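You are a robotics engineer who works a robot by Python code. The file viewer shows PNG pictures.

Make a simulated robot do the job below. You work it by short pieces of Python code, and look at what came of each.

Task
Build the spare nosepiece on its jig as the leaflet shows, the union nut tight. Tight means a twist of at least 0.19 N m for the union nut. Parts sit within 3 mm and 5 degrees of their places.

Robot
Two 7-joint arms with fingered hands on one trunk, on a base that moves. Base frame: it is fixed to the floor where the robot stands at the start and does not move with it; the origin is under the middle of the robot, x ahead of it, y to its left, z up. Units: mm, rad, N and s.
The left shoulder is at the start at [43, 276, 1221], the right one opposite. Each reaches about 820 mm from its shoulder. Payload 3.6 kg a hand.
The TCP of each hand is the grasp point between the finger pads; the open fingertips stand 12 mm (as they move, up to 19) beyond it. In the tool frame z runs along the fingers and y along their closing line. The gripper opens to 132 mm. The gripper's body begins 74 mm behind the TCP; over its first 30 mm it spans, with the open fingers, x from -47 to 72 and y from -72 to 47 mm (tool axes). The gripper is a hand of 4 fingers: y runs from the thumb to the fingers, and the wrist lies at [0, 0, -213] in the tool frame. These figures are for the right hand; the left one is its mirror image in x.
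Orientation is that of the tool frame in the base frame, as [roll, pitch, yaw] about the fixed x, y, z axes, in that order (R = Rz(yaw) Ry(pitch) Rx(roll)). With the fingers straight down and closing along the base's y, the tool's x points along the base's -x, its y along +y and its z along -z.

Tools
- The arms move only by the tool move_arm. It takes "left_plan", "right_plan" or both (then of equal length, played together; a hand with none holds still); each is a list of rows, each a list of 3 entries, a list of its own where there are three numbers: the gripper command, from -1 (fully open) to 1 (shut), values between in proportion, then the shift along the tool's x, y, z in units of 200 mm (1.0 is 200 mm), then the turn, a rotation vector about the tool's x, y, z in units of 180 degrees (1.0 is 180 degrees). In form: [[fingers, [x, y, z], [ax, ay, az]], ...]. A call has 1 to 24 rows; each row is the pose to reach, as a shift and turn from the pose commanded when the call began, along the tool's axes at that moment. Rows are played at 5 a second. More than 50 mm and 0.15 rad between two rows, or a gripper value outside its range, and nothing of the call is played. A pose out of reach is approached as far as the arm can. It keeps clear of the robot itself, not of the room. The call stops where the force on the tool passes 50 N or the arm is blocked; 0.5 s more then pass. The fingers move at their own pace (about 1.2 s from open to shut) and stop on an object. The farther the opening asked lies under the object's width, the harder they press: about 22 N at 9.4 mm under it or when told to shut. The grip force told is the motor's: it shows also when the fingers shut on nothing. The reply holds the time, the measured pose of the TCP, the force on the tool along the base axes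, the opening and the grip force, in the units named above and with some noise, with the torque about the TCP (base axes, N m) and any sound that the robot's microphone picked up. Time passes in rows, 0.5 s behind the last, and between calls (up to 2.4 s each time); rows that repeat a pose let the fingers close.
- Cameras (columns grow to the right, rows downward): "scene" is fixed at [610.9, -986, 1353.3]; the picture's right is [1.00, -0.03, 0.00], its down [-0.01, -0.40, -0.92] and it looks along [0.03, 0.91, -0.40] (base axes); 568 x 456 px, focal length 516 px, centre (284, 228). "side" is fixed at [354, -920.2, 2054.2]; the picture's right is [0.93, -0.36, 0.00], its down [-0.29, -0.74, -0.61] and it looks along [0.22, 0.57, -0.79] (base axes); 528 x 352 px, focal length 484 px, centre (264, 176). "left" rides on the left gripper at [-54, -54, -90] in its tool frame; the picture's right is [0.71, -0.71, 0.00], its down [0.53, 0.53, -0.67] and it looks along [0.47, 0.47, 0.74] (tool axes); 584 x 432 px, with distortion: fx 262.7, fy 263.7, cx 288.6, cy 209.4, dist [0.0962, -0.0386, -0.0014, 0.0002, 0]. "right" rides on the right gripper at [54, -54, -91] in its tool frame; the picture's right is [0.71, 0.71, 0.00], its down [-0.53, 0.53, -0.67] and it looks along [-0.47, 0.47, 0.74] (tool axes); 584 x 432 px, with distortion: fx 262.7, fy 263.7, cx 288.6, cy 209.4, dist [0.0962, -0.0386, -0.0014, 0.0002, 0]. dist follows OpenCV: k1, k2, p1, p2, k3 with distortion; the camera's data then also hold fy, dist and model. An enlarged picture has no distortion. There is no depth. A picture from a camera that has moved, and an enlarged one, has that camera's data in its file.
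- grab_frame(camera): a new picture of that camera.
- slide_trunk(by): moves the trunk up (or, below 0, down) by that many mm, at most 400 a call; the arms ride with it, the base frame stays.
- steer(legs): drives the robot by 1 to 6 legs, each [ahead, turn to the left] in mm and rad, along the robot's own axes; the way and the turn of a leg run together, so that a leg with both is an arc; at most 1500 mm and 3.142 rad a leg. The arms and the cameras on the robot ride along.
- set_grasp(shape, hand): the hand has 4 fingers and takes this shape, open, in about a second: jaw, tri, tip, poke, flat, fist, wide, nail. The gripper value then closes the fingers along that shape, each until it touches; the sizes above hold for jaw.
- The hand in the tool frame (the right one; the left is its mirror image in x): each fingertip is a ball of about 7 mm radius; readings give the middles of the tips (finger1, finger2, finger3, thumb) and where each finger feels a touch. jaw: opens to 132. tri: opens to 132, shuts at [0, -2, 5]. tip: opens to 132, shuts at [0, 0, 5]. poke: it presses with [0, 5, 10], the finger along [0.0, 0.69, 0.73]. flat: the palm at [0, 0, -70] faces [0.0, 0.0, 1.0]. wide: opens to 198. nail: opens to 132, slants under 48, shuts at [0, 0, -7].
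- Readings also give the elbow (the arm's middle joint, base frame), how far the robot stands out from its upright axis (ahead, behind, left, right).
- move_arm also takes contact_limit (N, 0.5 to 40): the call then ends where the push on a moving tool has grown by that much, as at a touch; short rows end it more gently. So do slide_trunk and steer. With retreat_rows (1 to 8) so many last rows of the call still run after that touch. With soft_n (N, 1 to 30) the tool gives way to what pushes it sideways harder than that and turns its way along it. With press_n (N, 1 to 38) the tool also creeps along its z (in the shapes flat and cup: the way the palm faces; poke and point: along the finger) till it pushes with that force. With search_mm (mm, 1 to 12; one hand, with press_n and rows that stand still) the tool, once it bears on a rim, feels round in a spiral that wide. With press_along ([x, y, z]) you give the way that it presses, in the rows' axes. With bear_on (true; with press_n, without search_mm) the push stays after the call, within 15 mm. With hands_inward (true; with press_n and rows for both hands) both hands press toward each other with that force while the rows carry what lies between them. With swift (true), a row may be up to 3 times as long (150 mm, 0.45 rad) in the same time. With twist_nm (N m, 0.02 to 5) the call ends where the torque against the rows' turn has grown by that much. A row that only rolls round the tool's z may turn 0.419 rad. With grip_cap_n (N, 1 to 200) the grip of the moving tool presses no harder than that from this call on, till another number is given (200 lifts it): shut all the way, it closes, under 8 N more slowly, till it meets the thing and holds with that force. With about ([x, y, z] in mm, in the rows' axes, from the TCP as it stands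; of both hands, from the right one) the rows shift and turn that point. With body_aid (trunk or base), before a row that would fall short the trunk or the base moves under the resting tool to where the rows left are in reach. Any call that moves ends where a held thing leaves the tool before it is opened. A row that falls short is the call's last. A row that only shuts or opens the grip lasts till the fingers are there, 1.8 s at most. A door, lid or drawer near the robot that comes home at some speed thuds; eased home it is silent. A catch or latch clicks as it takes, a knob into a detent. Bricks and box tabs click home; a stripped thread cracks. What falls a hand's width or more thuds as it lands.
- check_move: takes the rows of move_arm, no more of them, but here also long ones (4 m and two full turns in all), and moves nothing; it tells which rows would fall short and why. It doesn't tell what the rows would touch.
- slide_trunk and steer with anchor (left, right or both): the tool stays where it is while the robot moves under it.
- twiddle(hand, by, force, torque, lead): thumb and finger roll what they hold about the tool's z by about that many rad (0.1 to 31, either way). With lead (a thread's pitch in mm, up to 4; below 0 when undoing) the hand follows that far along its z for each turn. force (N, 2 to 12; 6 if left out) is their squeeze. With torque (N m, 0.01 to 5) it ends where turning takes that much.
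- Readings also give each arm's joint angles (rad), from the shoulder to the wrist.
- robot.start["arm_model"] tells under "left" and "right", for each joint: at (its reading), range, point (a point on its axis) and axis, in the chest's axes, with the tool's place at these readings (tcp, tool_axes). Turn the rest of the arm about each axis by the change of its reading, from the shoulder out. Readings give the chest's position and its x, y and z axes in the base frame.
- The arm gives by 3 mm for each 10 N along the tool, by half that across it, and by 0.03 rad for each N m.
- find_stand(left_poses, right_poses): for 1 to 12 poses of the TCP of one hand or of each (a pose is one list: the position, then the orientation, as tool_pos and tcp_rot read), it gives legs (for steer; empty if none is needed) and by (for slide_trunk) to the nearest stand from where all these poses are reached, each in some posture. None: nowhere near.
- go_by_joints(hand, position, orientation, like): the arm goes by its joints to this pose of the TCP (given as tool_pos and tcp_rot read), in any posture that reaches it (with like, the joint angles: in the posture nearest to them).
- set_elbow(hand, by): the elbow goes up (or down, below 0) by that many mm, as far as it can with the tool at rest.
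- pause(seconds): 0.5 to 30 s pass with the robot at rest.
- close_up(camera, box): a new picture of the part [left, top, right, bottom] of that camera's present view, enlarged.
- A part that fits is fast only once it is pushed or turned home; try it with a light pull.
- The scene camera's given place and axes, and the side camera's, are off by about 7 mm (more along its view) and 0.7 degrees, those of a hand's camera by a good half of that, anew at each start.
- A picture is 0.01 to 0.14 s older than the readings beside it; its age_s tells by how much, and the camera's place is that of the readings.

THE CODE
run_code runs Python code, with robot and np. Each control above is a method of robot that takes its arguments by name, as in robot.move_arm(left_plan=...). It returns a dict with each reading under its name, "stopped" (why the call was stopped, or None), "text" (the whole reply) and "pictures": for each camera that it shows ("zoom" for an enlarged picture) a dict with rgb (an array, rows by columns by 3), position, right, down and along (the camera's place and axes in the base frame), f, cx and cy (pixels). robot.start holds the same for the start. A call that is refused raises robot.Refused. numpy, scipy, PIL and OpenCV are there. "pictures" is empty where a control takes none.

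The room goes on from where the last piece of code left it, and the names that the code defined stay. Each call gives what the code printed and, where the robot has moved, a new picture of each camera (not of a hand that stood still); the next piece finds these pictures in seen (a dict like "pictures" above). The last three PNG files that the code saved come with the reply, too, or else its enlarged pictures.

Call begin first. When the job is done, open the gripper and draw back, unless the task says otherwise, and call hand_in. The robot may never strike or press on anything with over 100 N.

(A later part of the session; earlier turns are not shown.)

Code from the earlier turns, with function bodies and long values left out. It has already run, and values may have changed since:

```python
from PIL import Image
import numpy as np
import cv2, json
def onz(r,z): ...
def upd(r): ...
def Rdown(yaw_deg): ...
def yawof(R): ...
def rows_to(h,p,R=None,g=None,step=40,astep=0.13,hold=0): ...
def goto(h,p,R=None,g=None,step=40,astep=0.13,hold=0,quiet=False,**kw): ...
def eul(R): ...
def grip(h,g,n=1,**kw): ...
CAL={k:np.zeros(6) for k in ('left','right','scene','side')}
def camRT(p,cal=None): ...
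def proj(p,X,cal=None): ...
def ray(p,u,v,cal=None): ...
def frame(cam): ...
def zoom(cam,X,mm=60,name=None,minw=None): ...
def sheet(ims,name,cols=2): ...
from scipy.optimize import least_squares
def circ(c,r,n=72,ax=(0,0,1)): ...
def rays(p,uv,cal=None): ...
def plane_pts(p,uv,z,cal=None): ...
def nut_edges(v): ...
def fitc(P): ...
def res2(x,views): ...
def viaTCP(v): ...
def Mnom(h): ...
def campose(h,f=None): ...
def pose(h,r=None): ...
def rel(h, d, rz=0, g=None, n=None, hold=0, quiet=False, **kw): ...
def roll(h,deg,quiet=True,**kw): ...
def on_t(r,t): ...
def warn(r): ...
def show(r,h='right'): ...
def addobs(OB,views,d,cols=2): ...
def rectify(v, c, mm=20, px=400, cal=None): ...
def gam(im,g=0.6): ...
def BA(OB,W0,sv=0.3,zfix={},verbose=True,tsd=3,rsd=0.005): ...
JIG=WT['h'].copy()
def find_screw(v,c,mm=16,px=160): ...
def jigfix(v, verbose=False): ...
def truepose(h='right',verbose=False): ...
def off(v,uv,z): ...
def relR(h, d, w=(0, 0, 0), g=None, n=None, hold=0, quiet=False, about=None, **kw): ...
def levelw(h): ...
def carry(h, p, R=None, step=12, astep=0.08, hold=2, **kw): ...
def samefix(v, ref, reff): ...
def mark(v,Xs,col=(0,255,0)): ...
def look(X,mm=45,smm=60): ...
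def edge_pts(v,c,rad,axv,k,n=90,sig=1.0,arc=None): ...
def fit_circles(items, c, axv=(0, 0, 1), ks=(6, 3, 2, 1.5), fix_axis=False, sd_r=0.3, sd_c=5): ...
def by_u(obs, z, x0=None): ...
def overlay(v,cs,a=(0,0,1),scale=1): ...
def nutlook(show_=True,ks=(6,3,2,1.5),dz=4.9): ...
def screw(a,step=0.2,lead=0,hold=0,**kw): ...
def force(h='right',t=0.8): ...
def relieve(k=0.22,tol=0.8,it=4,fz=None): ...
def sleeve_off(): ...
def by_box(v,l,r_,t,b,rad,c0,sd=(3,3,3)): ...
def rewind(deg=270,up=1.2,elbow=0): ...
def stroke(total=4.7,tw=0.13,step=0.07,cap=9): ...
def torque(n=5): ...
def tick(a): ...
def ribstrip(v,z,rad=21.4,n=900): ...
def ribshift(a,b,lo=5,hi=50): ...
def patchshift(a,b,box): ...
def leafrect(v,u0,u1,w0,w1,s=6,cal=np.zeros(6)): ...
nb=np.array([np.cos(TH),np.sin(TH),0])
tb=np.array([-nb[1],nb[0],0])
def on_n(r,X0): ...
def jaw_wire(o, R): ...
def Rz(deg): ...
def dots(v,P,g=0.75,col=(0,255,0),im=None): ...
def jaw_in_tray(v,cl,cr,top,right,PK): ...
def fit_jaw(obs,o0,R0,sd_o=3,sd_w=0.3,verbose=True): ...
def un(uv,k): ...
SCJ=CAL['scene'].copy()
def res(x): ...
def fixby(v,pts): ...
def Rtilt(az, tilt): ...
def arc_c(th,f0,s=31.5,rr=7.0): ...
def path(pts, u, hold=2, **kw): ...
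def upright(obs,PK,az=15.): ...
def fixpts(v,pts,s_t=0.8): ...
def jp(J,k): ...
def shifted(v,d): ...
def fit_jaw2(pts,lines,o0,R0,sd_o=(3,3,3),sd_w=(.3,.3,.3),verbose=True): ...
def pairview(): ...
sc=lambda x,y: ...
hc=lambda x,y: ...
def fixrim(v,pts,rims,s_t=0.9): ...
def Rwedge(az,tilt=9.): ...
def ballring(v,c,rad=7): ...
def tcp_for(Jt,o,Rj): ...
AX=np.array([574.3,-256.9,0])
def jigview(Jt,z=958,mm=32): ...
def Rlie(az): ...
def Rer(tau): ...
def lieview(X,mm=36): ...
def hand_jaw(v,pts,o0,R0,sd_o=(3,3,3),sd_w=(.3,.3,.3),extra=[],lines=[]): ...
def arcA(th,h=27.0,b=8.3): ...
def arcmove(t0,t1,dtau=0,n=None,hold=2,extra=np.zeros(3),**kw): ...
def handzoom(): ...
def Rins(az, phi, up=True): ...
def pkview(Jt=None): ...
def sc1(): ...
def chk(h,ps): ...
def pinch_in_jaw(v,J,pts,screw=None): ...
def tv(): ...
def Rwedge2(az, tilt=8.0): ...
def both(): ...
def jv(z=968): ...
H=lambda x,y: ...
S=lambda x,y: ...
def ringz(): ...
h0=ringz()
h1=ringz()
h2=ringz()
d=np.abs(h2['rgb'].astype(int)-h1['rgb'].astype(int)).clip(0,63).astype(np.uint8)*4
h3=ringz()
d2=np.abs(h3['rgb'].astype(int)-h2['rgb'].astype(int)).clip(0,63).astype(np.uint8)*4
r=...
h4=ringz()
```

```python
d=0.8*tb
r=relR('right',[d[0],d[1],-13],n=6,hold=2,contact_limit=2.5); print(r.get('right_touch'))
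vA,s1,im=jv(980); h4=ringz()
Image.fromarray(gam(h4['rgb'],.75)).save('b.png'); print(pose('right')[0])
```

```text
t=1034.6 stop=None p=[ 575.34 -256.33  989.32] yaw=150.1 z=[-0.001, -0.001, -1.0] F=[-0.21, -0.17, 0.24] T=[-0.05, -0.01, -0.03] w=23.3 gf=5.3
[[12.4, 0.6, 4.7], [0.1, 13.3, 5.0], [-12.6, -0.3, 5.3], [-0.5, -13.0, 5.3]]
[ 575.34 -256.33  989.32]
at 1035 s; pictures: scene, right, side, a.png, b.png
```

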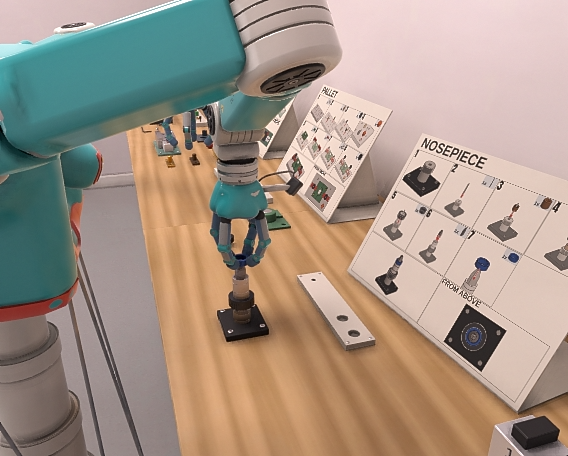

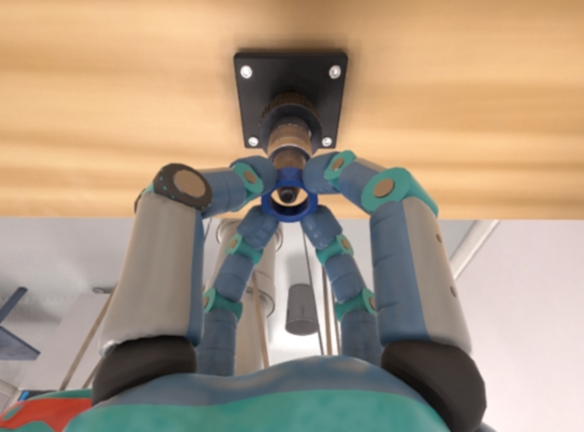

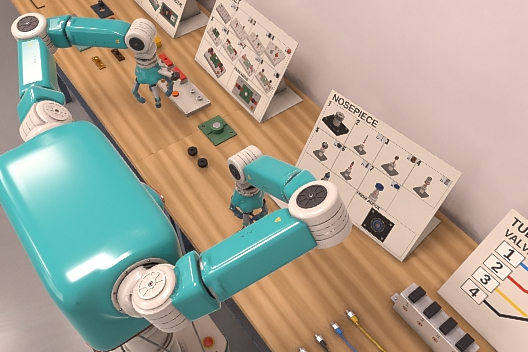

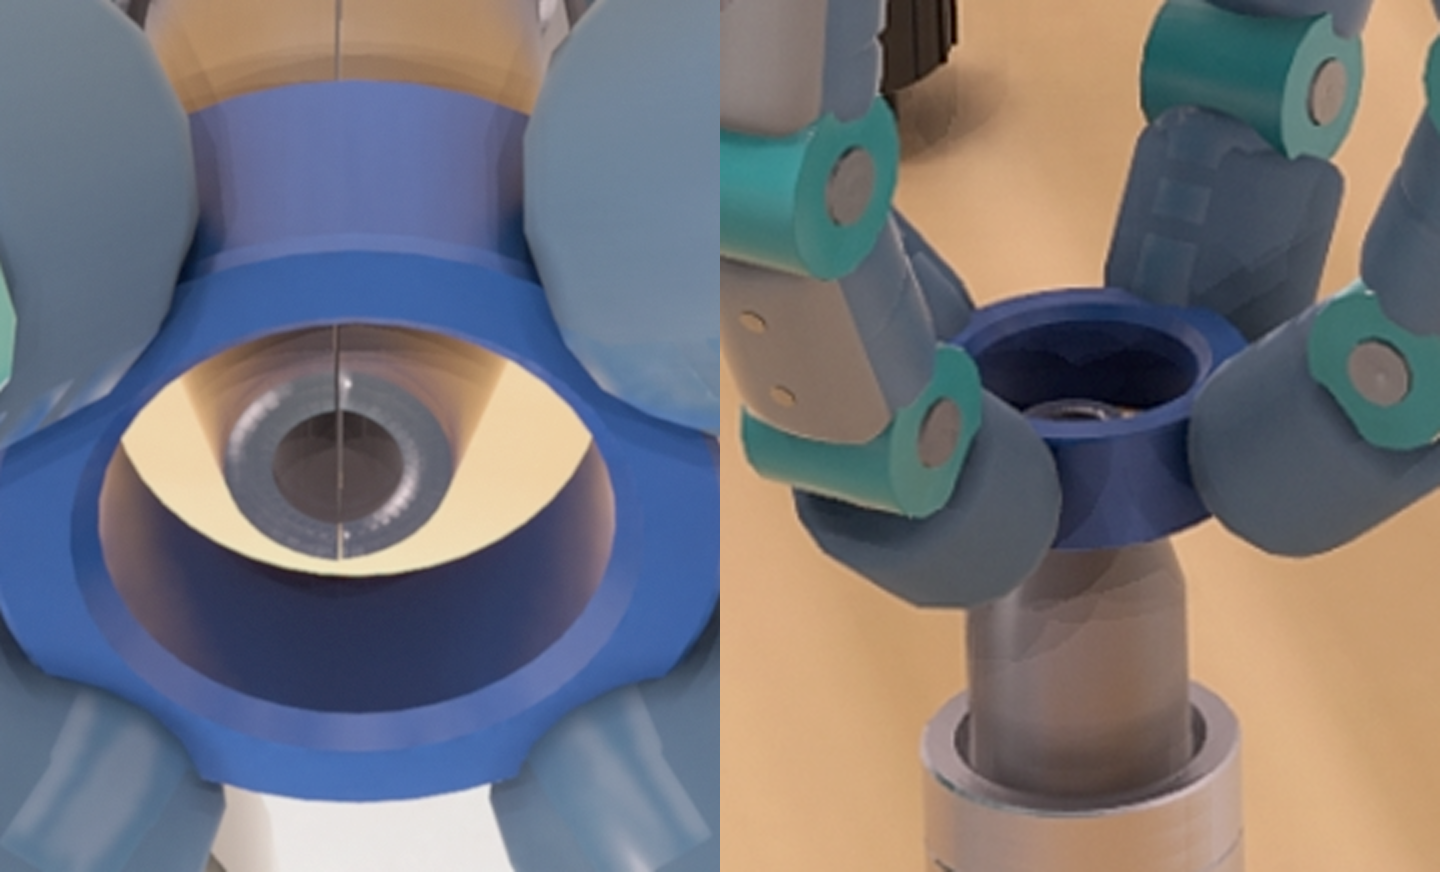

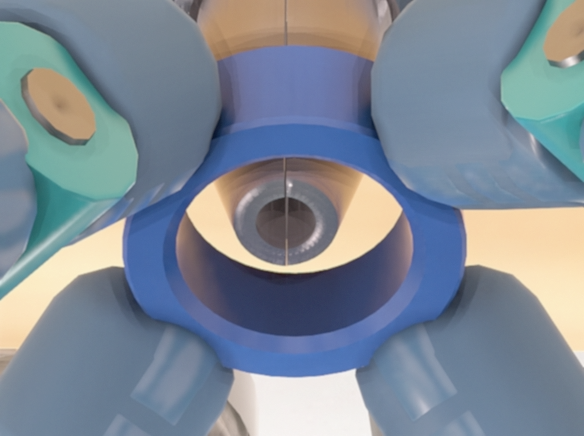

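```python
def hb(l,r_,t,b): return [None if l is None else 110+l/2,None if r_ is None else 110+r_/2,None if t is None else t/2,None if b is None else b/2]
def sb(l,r_,t,b): return [None if l is None else 164+(l-720)/3,None if r_ is None else 164+(r_-720)/3,None if t is None else 83+t/2.997,None if b is None else 83+b/2.997]
def two(hbx,sbx,c0,r0,sdr=1):
    def res(x):
        out=[]
        for v,bx in ((vA,hbx),(s1,sbx)):
            uv=proj(v,circ(x[:3],x[3],180))
            out+=[m-b for b,m in zip(bx,(uv[:,0].min(),uv[:,0].max(),uv[:,1].min(),uv[:,1].max())) if b is not None]
        return np.r_[out,(x[3]-r0)/sdr]
    s=least_squares(res,np.r_[c0,r0]); return s.x,s.fun.round(1)
a,fa=two(hb(99,615,319,714),sb(None,1198,320,None),AX+[0,0,985],9.25); print(a,fa)
a2,fa=two(hb(None,None,251,801),sb(None,None,288,436),AX+[0,0,986],13.3); print(a2,fa)
b,fb=two(hb(273,404,411,523),sb(None,None,None,None),AX+[0,0,980.7],2.5); print(b,fb)
bj=by_box(vA,*hb(273,404,411,523),2.45,AX+[0,0,980.7],sd=(5,5,0.05)); print('jaw top by hand',bj)
for z in (984.5,985,985.5):
    print(z,by_box(vA,*hb(99,615,319,714),a[3],AX+[0,0,z],sd=(5,5,0.02)))
print('scene axis u', (proj(s1,AX+[0,0,985])[0][0]-164)*3+720,(proj(s1,AX+[0,0,952.7])[0][0]-164)*3+720)
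```

```text
[ 574.57 -256.73  985.62    9.51] [ 0.   0.  -0.1 -0.  -0.4 -0.3  0.3]
[ 574.   -256.04  986.28   13.24] [ 0.  -0.  -0.   0.  -0.1]
[ 576.24 -255.56  984.55    2.5 ] [-1.2  1.2  1.6 -1.6 -0. ]
jaw top by hand [ 573.22 -256.35  980.7 ]
984.5 [ 573.68 -256.96  984.5 ]
985 [ 574.08 -256.86  985.  ]
985.5 [ 574.47 -256.75  985.5 ]
scene axis u 1075.8161190588219 1087.287357886718
at 1035 s; pictures: none, as the robot has not moved
```

```python
r=relR('right',[-1.1,0.35,-5],n=4,hold=3,contact_limit=2.5); print(r.get('right_touch'))
vA,s1,im=jv(975); print(pose('right')[0])
```

```text
t=1036.5 stop=None p=[ 574.37 -257.16  982.71] yaw=150.3 z=[-0.003, -0.001, -1.0] F=[-0.06, 0.08, -0.08] T=[0.03, 0.0, 0.02] w=23.3 gf=6.0
[[12.7, -0.2, 5.1], [-0.1, 13.8, 5.2], [-12.5, -0.1, 4.6], [-0.2, -12.3, 5.1]]
[ 574.37 -257.16  982.71]
at 1037 s; pictures: scene, right, side, a.png
```

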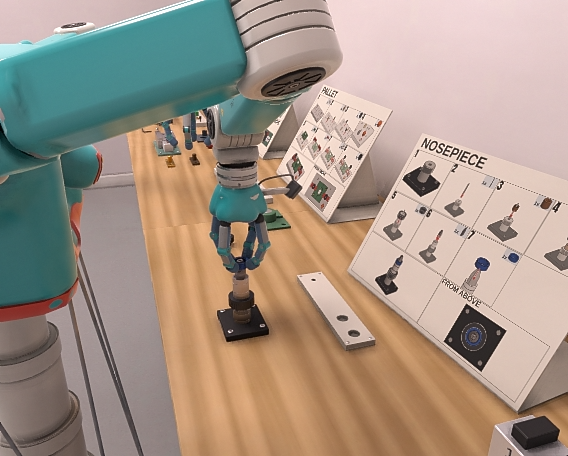

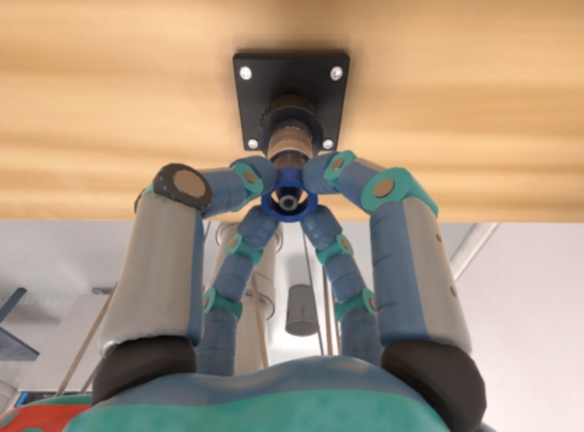

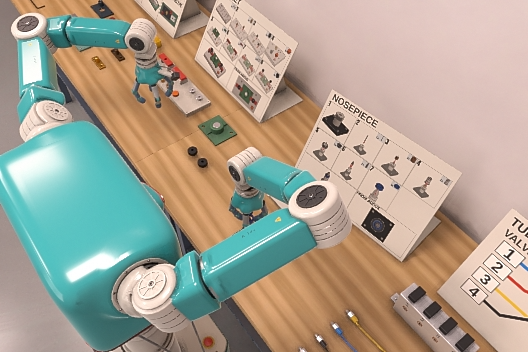

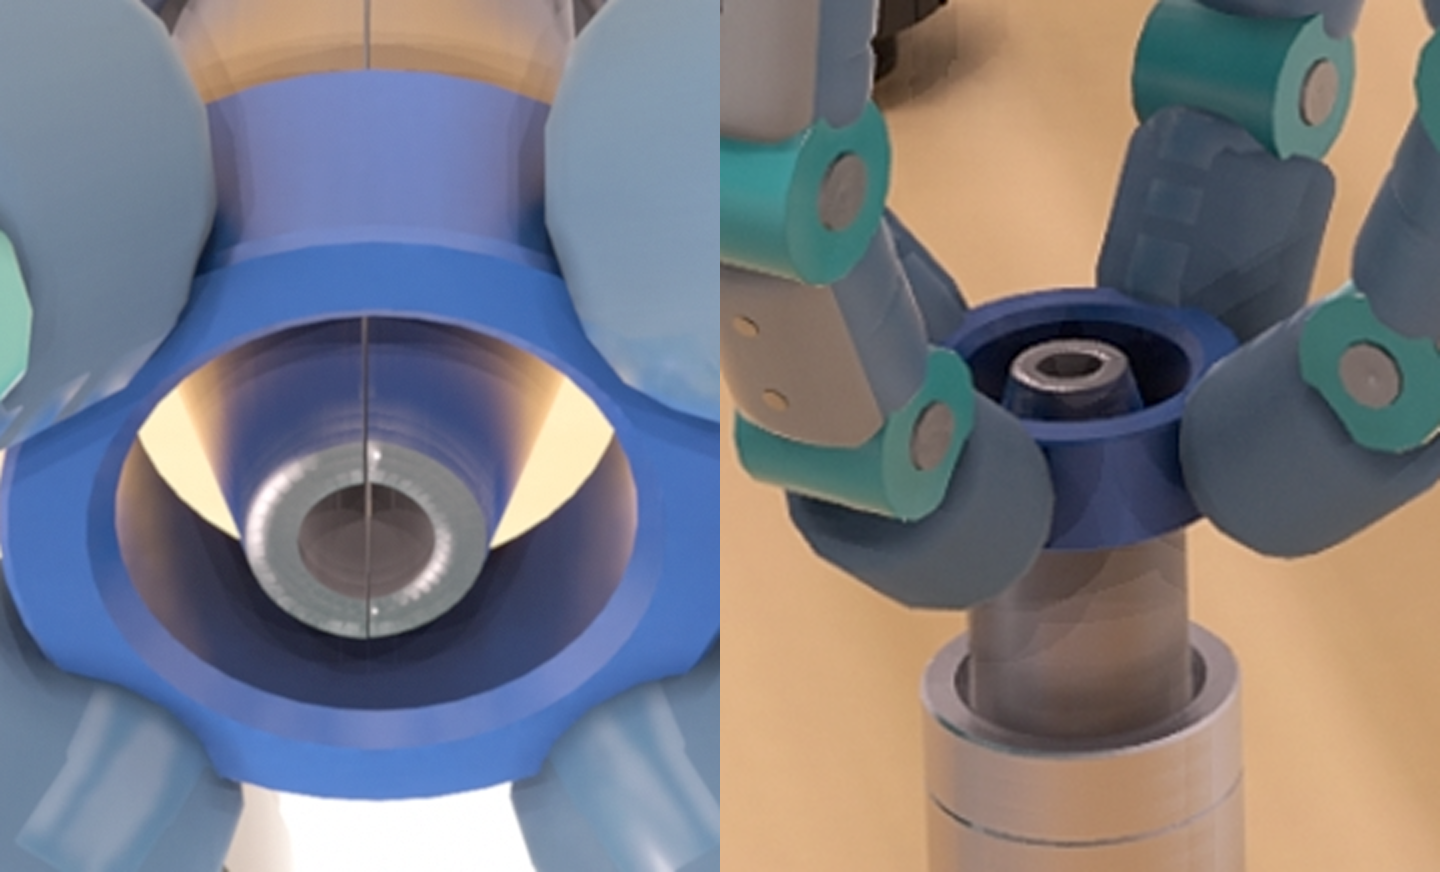

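```python
d=0.3*tb-0.15*nb
r=relR('right',[d[0],d[1],-9],n=9,hold=3,contact_limit=3); print(r.get('right_touch'))
vA,s1,im=jv(968); print(pose('right')[0])
```

```text
t=1039.4 stop=None p=[ 574.04 -256.62  974.93] yaw=150.3 z=[0.0, -0.002, -1.0] F=[-0.15, 0.19, 0.15] T=[0.0, 0.0, -0.02] w=23.3 gf=6.1
[[12.9, -0.4, 5.4], [0.0, 12.7, 4.8], [-12.8, 0.1, 5.0], [0.3, -12.7, 5.2]]
[ 574.04 -256.62  974.93]
at 1039 s; pictures: scene, right, side, a.png
```

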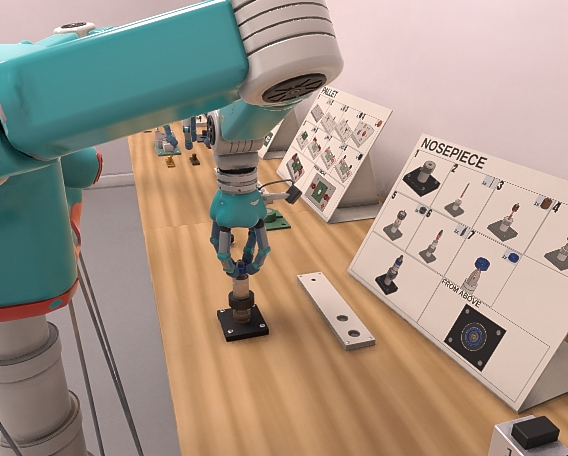

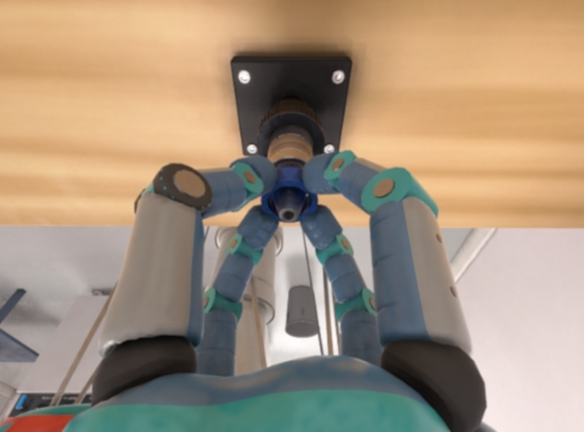

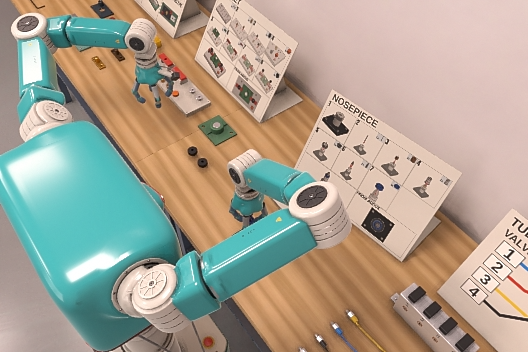

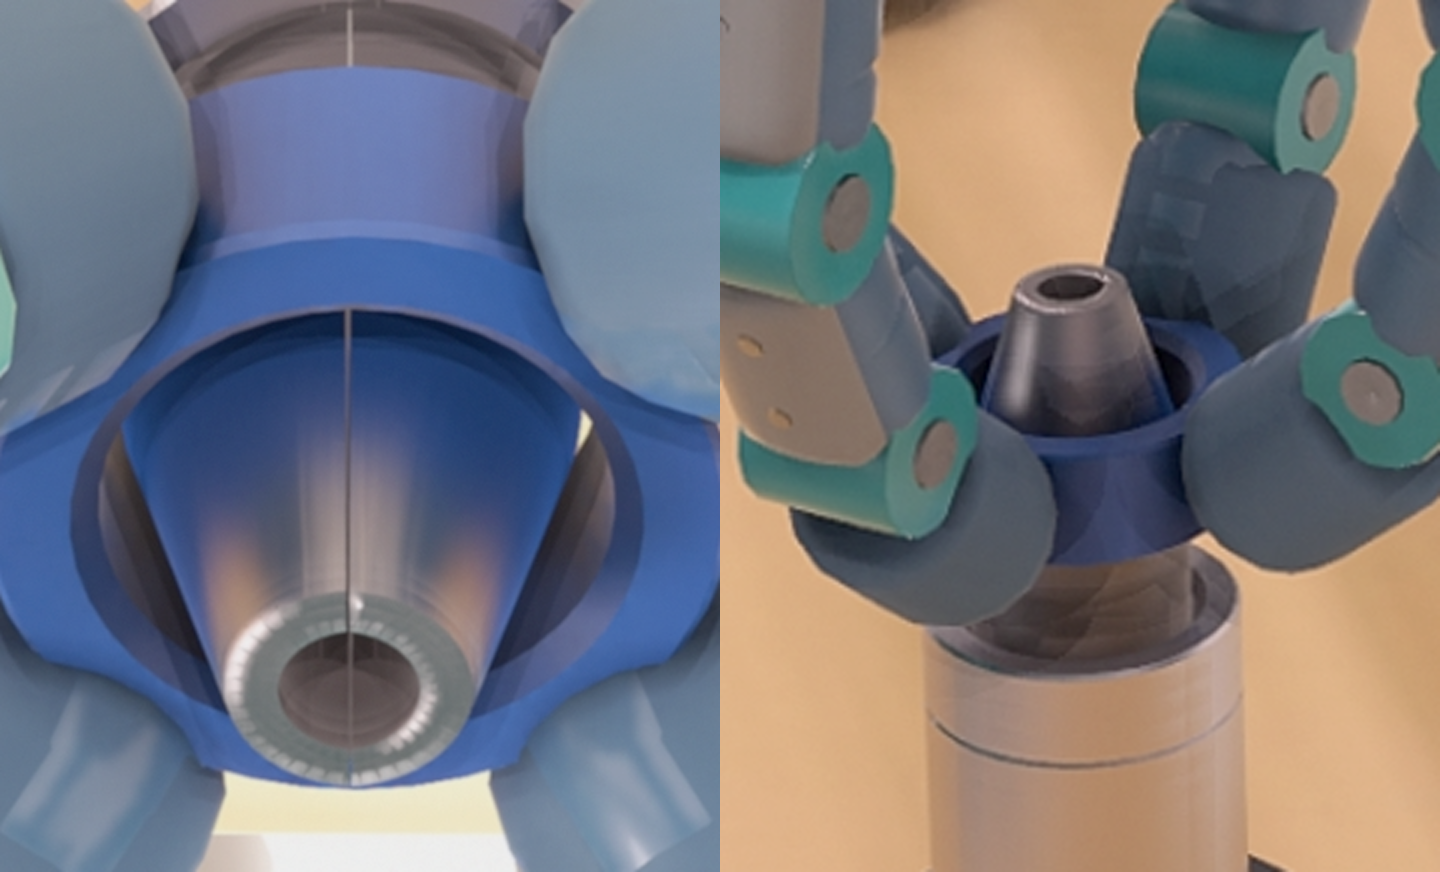

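```python
r=relR('right',[0,0,-12],n=14,contact_limit=2.5); print(r.get('right_touch'))
r=robot.pause(seconds=0.6); print(r['right_mean force'], r.get('right_touch'))
vA,s1,im=jv(962); print(pose('right')[0])
```

```text
t=1042.7 stop=stopped in row 14 (right hand): the force on the tool changed by as much as was asked; the commanded pose now lies on the row's line, as far along as the tool got p=[ 574.43 -256.93  964.88] yaw=150.3 z=[-0.002, -0.002, -1.0] F=[0.3, 0.5, 2.6] T=[-0.04, 0.0, 0.02] w=23.3 gf=6.2
  !! heard: snap
[[13.4, 0.1, 5.1], [-0.3, 12.7, 5.0], [-13.3, 0.4, 4.6], [0.0, -13.3, 5.0]]
[-0.54, -0.51, 2.4] [[12.8, 0.3, 4.9], [0.1, 12.6, 5.2], [-13.0, -0.2, 5.1], [-0.4, -13.3, 4.9]]
[ 574.33 -256.94  964.87]
at 1043 s; pictures: scene, right, side, a.png
```

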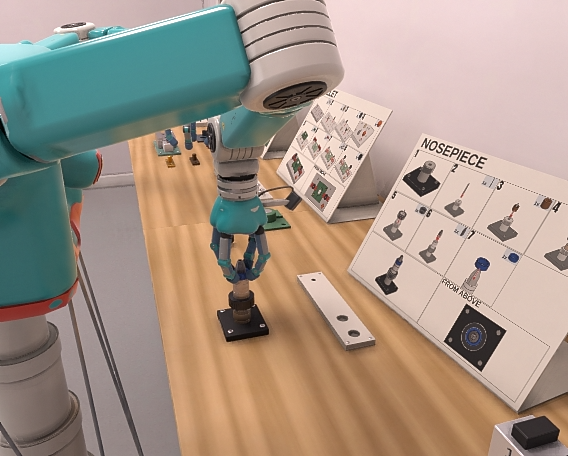

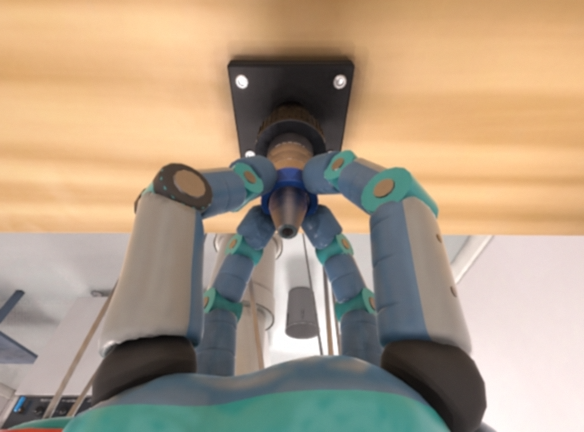

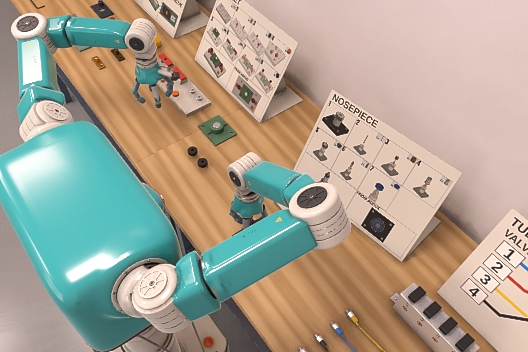

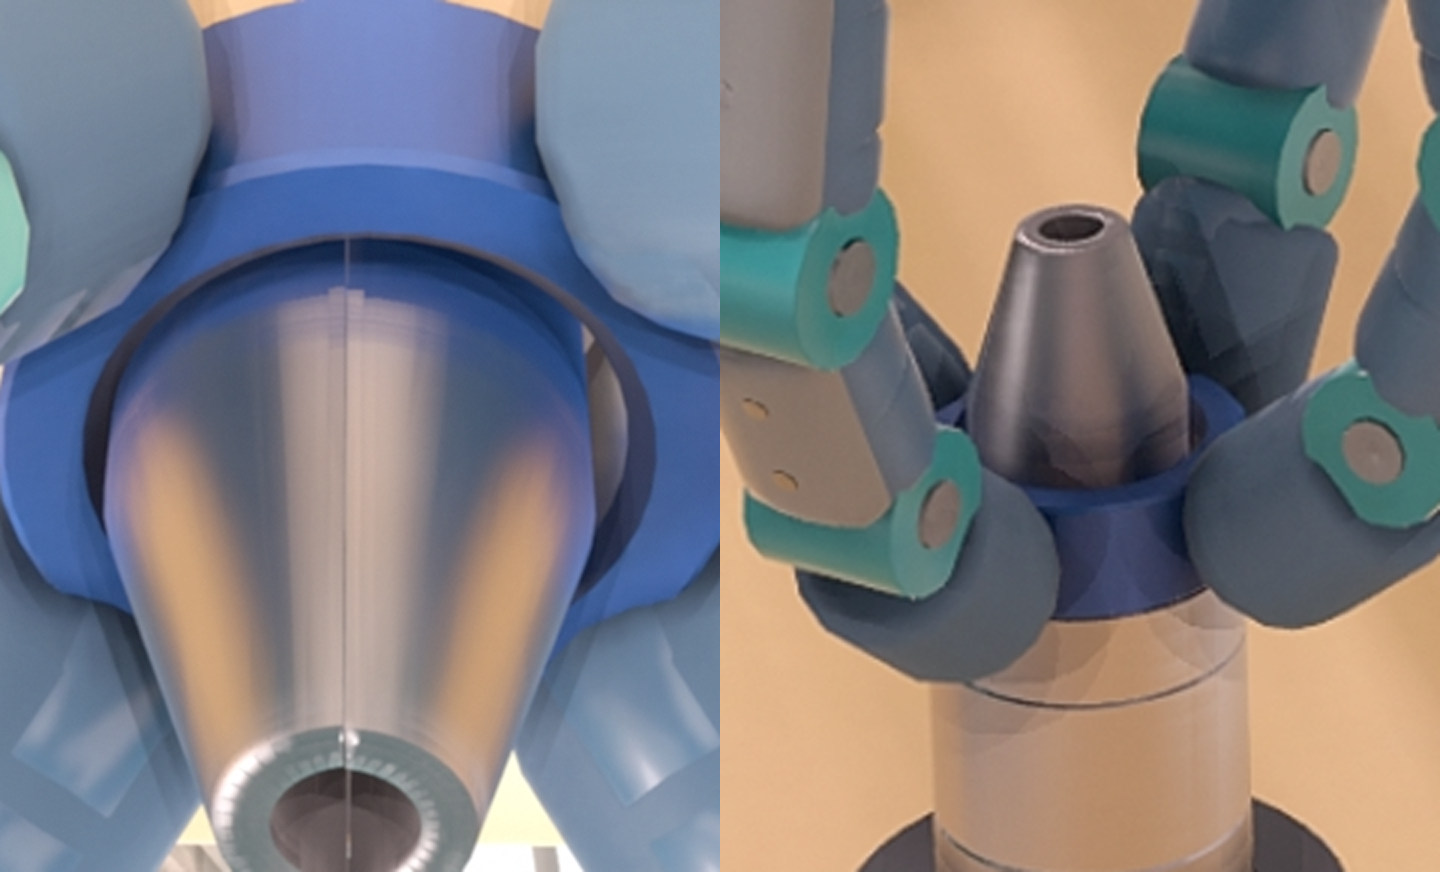

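```python
r=relR('right',[0,0,-1.0],n=2,hold=4); print(r['right_mean force'], r.get('right_touch'))
for i in range(6):
    r=relR('right',[0,0,0.7],n=1,hold=4); print('   ',r['right_mean force'], r.get('right_touch'))
    if r['right_mean force'][2]<-1.0: break
vA,s1,im=jv(962); print(pose('right')[0])
```

```text
t=1045.0 stop=None p=[ 574.22 -256.79  964.59] yaw=150.3 z=[-0.001, -0.002, -1.0] F=[0.04, -0.77, 4.08] T=[-0.05, 0.03, 0.02] w=23.4 gf=6.1
[0.04, -0.77, 4.08] [[13.3, 0.6, 5.7], [-0.3, 13.1, 5.5], [-12.9, -0.5, 5.1], [0.3, -12.6, 5.1]]
t=1046.5 stop=None p=[ 574.22 -256.87  964.49] yaw=150.2 z=[-0.001, -0.001, -1.0] F=[0.11, -0.86, 4.31] T=[-0.05, 0.0, -0.02] w=24.8 gf=6.1
    [0.11, -0.86, 4.31] [[13.2, -0.5, 4.9], [-0.1, 13.4, 4.3], [-13.1, -1.1, 5.1], [-0.4, -12.9, 3.7]]
t=1048.0 stop=None p=[ 574.1  -256.78  964.6 ] yaw=150.2 z=[-0.001, -0.002, -1.0] F=[0.08, -0.94, 2.47] T=[-0.03, 0.01, -0.04] w=24.8 gf=5.9
    [0.08, -0.94, 2.47] [[12.6, -0.4, 5.3], [0.8, 13.1, 4.2], [-12.6, 0.5, 5.4], [-0.3, -13.6, 4.3]]
t=1049.5 stop=None p=[ 573.94 -256.63  964.96] yaw=150.3 z=[-0.002, -0.002, -1.0] F=[0.18, -0.74, 0.92] T=[-0.01, -0.01, 0.02] w=24.8 gf=6.4
    [0.18, -0.74, 0.92] [[12.9, -0.8, 5.5], [-0.1, 12.8, 4.6], [-13.0, -0.3, 5.0], [-0.4, -12.6, 3.4]]
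t=1051.0 stop=None p=[ 574.32 -257.03  965.08] yaw=150.3 z=[-0.002, -0.002, -1.0] F=[0.05, 0.16, -0.67] T=[-0.03, 0.01, 0.0] w=24.7 gf=5.3
    [0.05, 0.16, -0.67] [[13.6, -0.1, 5.6], [0.3, 12.3, 5.1], [-13.5, 0.0, 4.1], [0.0, -12.9, 3.2]]
t=1052.5 stop=None p=[ 574.82 -255.82  965.34] yaw=150.2 z=[-0.003, -0.002, -1.0] F=[0.28, -0.55, -2.24] T=[0.01, -0.01, -0.04] w=24.2 gf=5.9
    [0.28, -0.55, -2.24] [[13.3, 0.1, 4.9], [-0.1, 13.4, 5.6], [-12.7, 0.2, 4.9], [-0.3, -13.4, 4.6]]
[ 574.82 -255.82  965.34]
at 1053 s; pictures: scene, side, a.png
```

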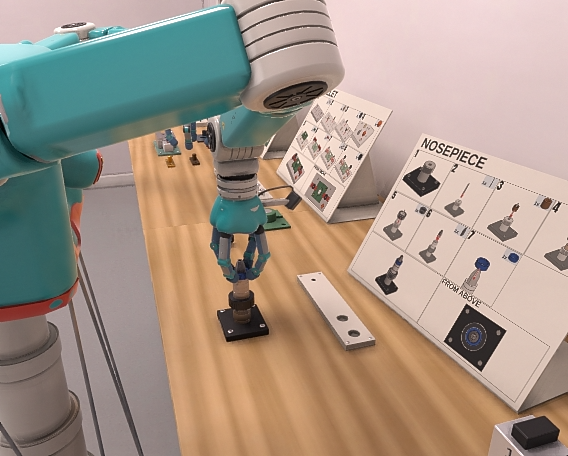

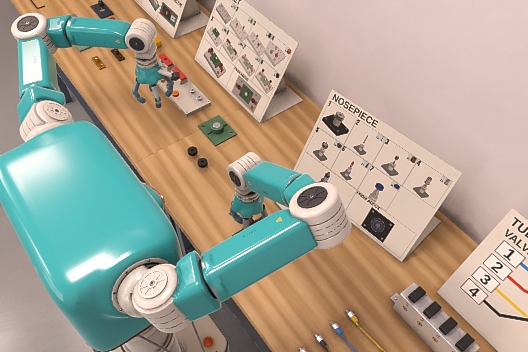

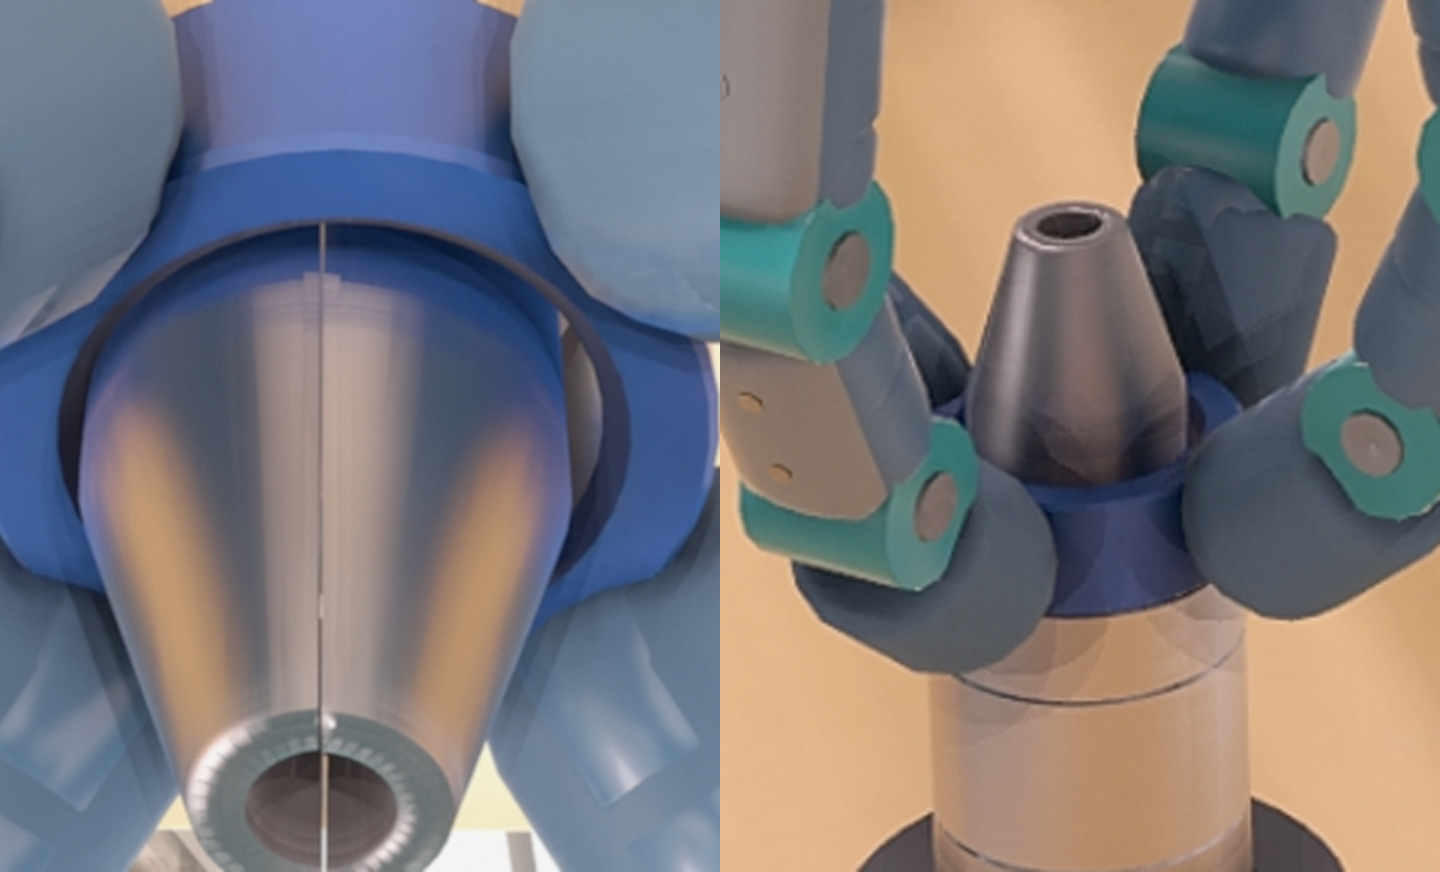

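```python
r=relR('right',[0,0,-1.4],n=2,hold=4); print(r['right_mean force'])
r=grip('right',0.3,6); show(r,'right'); print(r.get('right_touch'))
r=relR('right',[0,0,40],n=5,hold=2)
vA,s1,im=jv(965); print(pose('right')[0])
s2=zoom('scene',AX+[0,0,930],130); s3=zoom('right',AX+[0,0,930],110)
sheet([gam(s2['rgb'],.8),gam(s3['rgb'],.8)],'b.png')
```

```text
t=1054.2 stop=None p=[ 574.65 -255.75  964.82] yaw=150.2 z=[-0.002, -0.002, -1.0] F=[0.33, -0.68, 0.27] T=[-0.04, 0.0, 0.04] w=24.2 gf=5.9
[0.33, -0.68, 0.27]
t=1056.4 stop=None p=[ 573.83 -256.52  965.42] yaw=150.1 z=[-0.001, -0.001, -1.0] F=[0.15, -0.26, 0.24] T=[0.0, -0.02, -0.03] w=46.2 gf=0.1
None
t=1057.9 stop=None p=[ 574.98 -256.77 1006.26] yaw=150.3 z=[0.001, -0.001, -1.0] F=[-0.29, -0.06, 0.15] T=[0.01, -0.01, 0.03] w=46.2 gf=0.0
[ 574.98 -256.77 1006.26]
at 1058 s; pictures: scene, right, side, a.png, b.png
```

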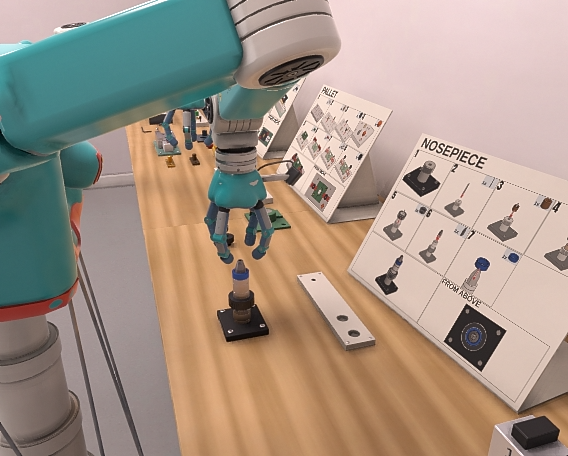

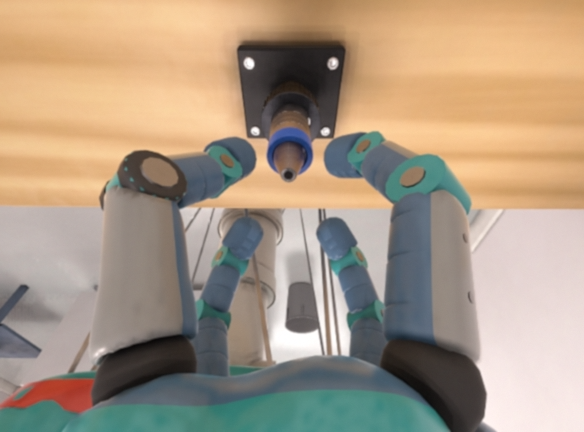

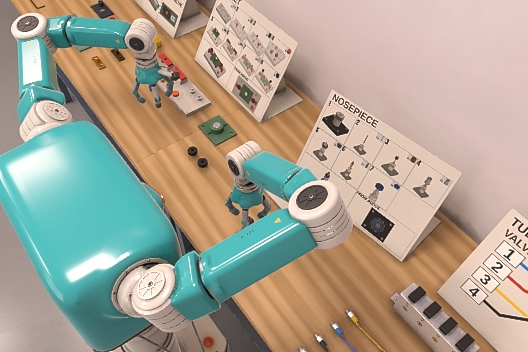

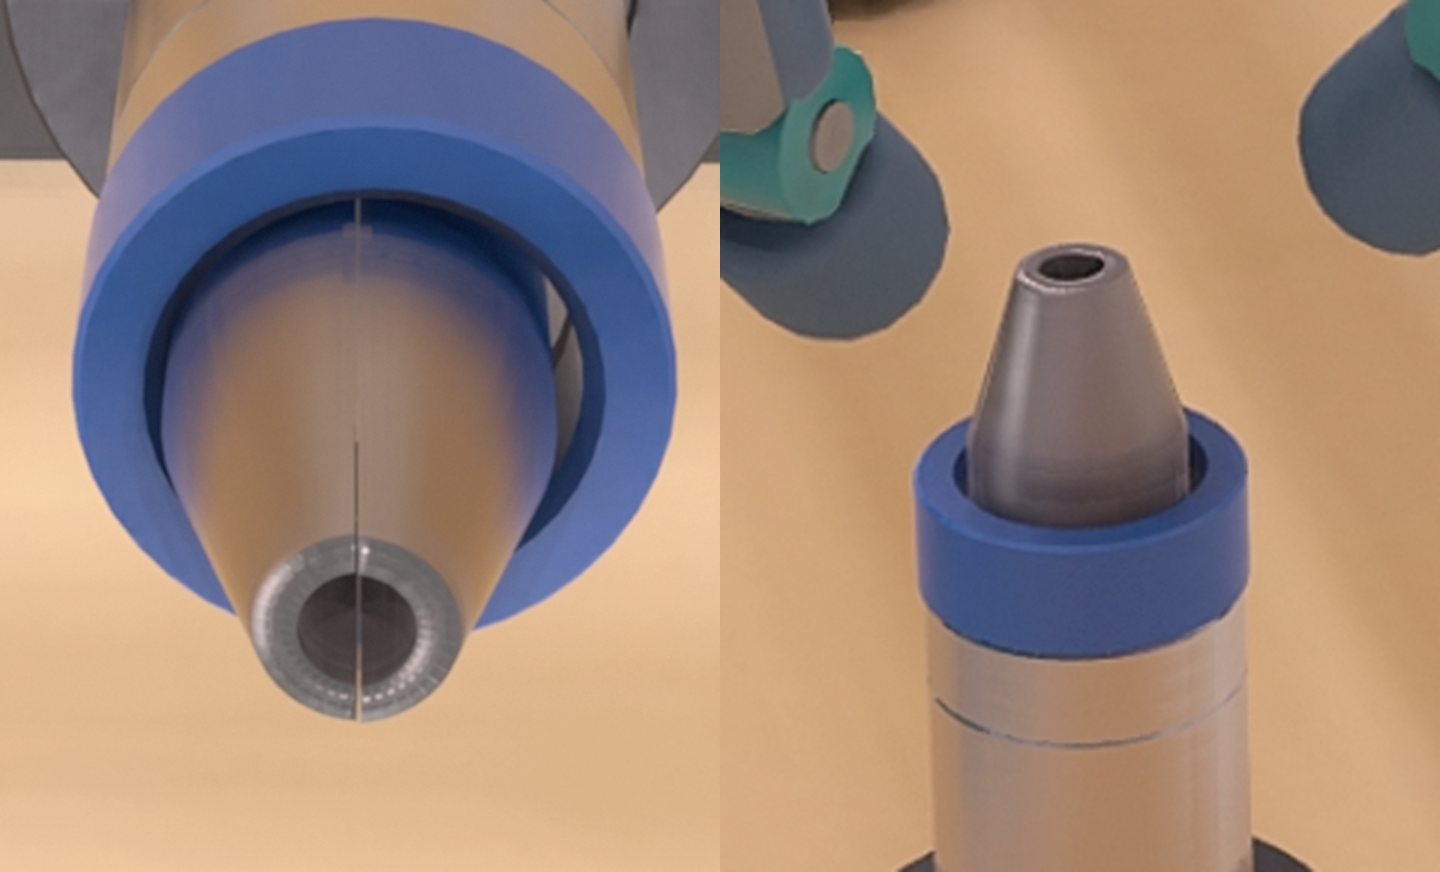

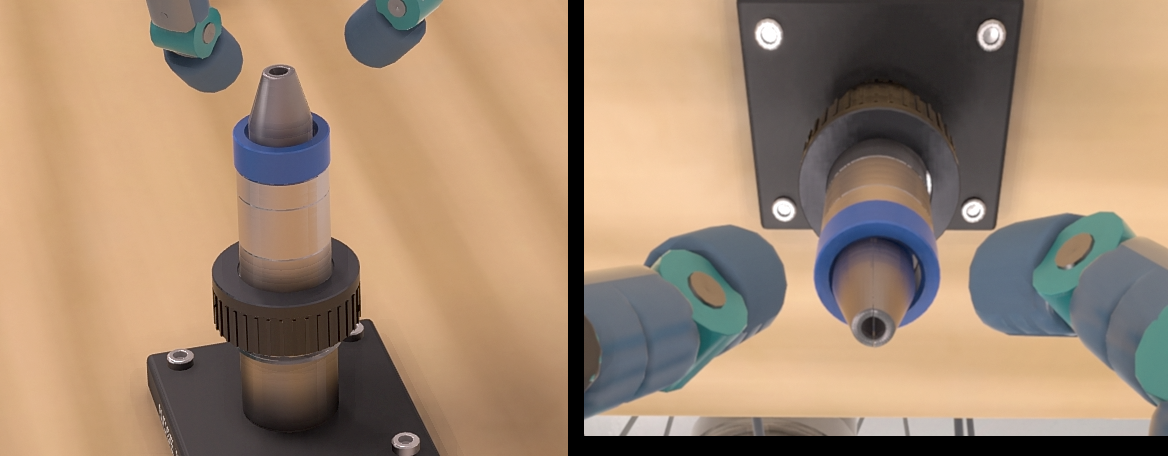

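```python
vj=zoom('right',JIG+[0,0,-30],115); vjf=jigfix(vj,True)
vF=samefix(vA,vj,vjf)
A=onz(ray(vF,110+357/2,545/2),980.7); B=onz(ray(vF,110+359/2,718/2),980.7)
print('split az',np.degrees(np.arctan2(*(A-B)[[1,0]])), 'mid',(A+B)/2)
vA_=vA; vA=vF
a,fa=two(hb(73,677,126,None),sb(914,1248,None,545),AX+[0,0,962.7],13.3); print('ring top',a,fa)
a,fa=two(hb(298,418,573,686),sb(1037,1105,252,281),AX+[0,0,980.7],2.5); print('jaw top',a,fa)
vA=vA_
b=robot.close_up(camera='scene',box=[362,248,426,300])['pictures']['zoom']
s2=zoom('scene',AX+[0,0,925],150)
sheet([cv2.resize(gam(b['rgb'],.8),None,fx=1.3,fy=1.3,interpolation=cv2.INTER_CUBIC),cv2.resize(gam(s2['rgb'],.8),None,fx=1.3,fy=1.3,interpolation=cv2.INTER_CUBIC)],'a.png')
```

```text
screws 4 rms 0.37 shift [-1.07  0.48 -1.05]
split az 15.833754927113679 mid [ 573.61 -255.92  980.7 ]
ring top [ 573.93 -256.51  962.87   13.6 ] [ 0.2 -0.  -0.4 -0.5 -0.7 -0.6  0.3]
jaw top [ 573.71 -255.89  980.62    2.62] [-1.7  1.7  1.8 -1.9  0.4 -0.7 -0.2  0.   0.1]
at 1058 s; pictures: a.png
```

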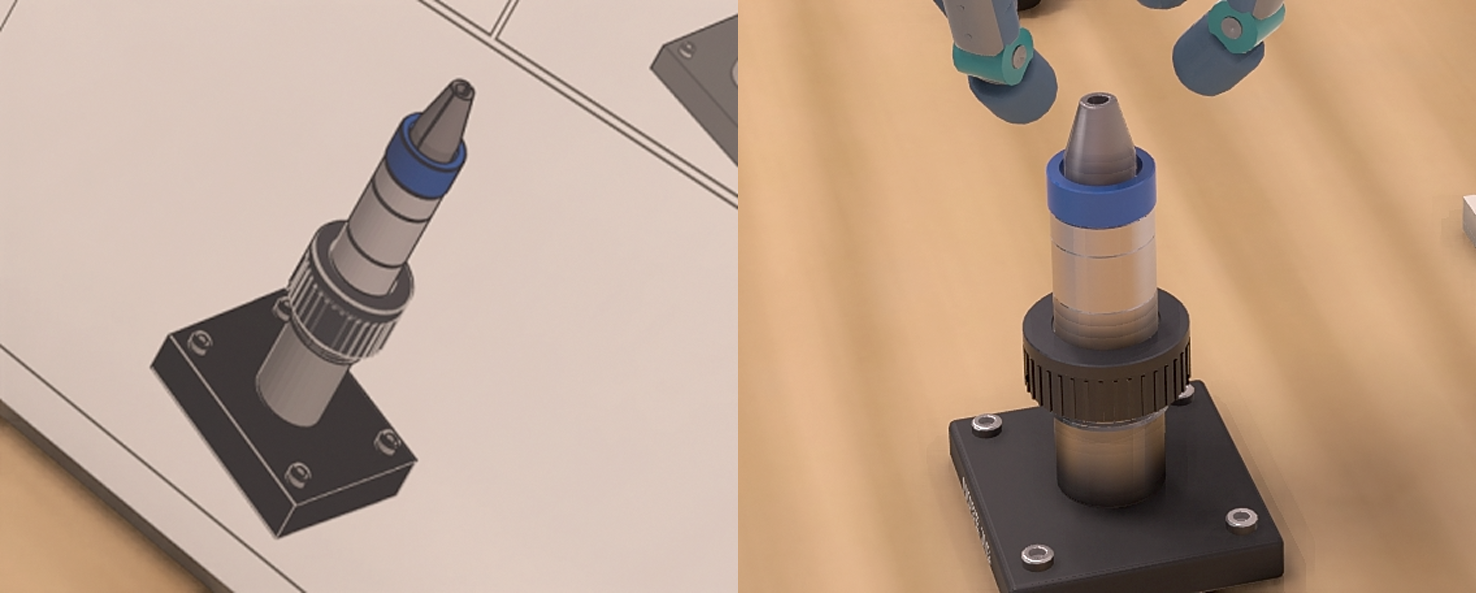

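```python
r=relR('right',[0,0,90],n=5,hold=1)
r=carry('right',[520,-420,1110],Rdown(150),step=25)
r=grip('right',-1,6,grip_cap_n=200); show(r,'right')
r=grip('left',-1,6); show(r,'left')
r=robot.pause(seconds=5)
s2=zoom('scene',AX+[0,0,925],150); s3=zoom('side',[650,-240,900],330); s4=zoom('scene',[680,-240,890],300); s5=zoom('side',AX+[0,0,925],170)
sheet([gam(s2['rgb'],.8),gam(s4['rgb'],.8),s3,s5],'a.png')
st=robot.start['pictures']
sheet([st['scene'],frame('scene'),st['side'],frame('side')],'b.png')
```

```text
t=1059.5 stop=None p=[ 574.62 -255.76 1095.22] yaw=150.3 z=[0.0, -0.002, -1.0] F=[-0.6, -0.4, 0.3] T=[0.01, 0.0, -0.01] w=46.2 gf=0.1
t=1062.0 stop=None p=[ 523.69 -409.54 1107.63] yaw=150.2 z=[0.002, 0.005, -1.0] F=[0.0, 0.0, -0.7] T=[0.0, 0.01, 0.0] w=46.2 gf=0.0
  !! right hand out of reach, approached as far as the arm can: row 10 (row 10: joint 4 at its end (1 is at the shoulder); short by 8.0 mm and 0.0 rad)
t=1064.4 stop=None p=[ 523.61 -409.57 1107.72] yaw=150.2 z=[0.003, 0.005, -1.0] F=[0.02, -0.26, -0.18] T=[0.02, 0.04, 0.0] w=131.4 gf=0.2
t=1066.6 stop=None p=[ 448.28  201.87 1058.13] yaw=-0.1 z=[0.001, 0.0, -1.0] F=[0.11, 0.0, -0.13] T=[0.0, 0.02, 0.06] w=131.7 gf=0.1
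at 1072 s; pictures: scene, right, left, side, a.png, b.png
```

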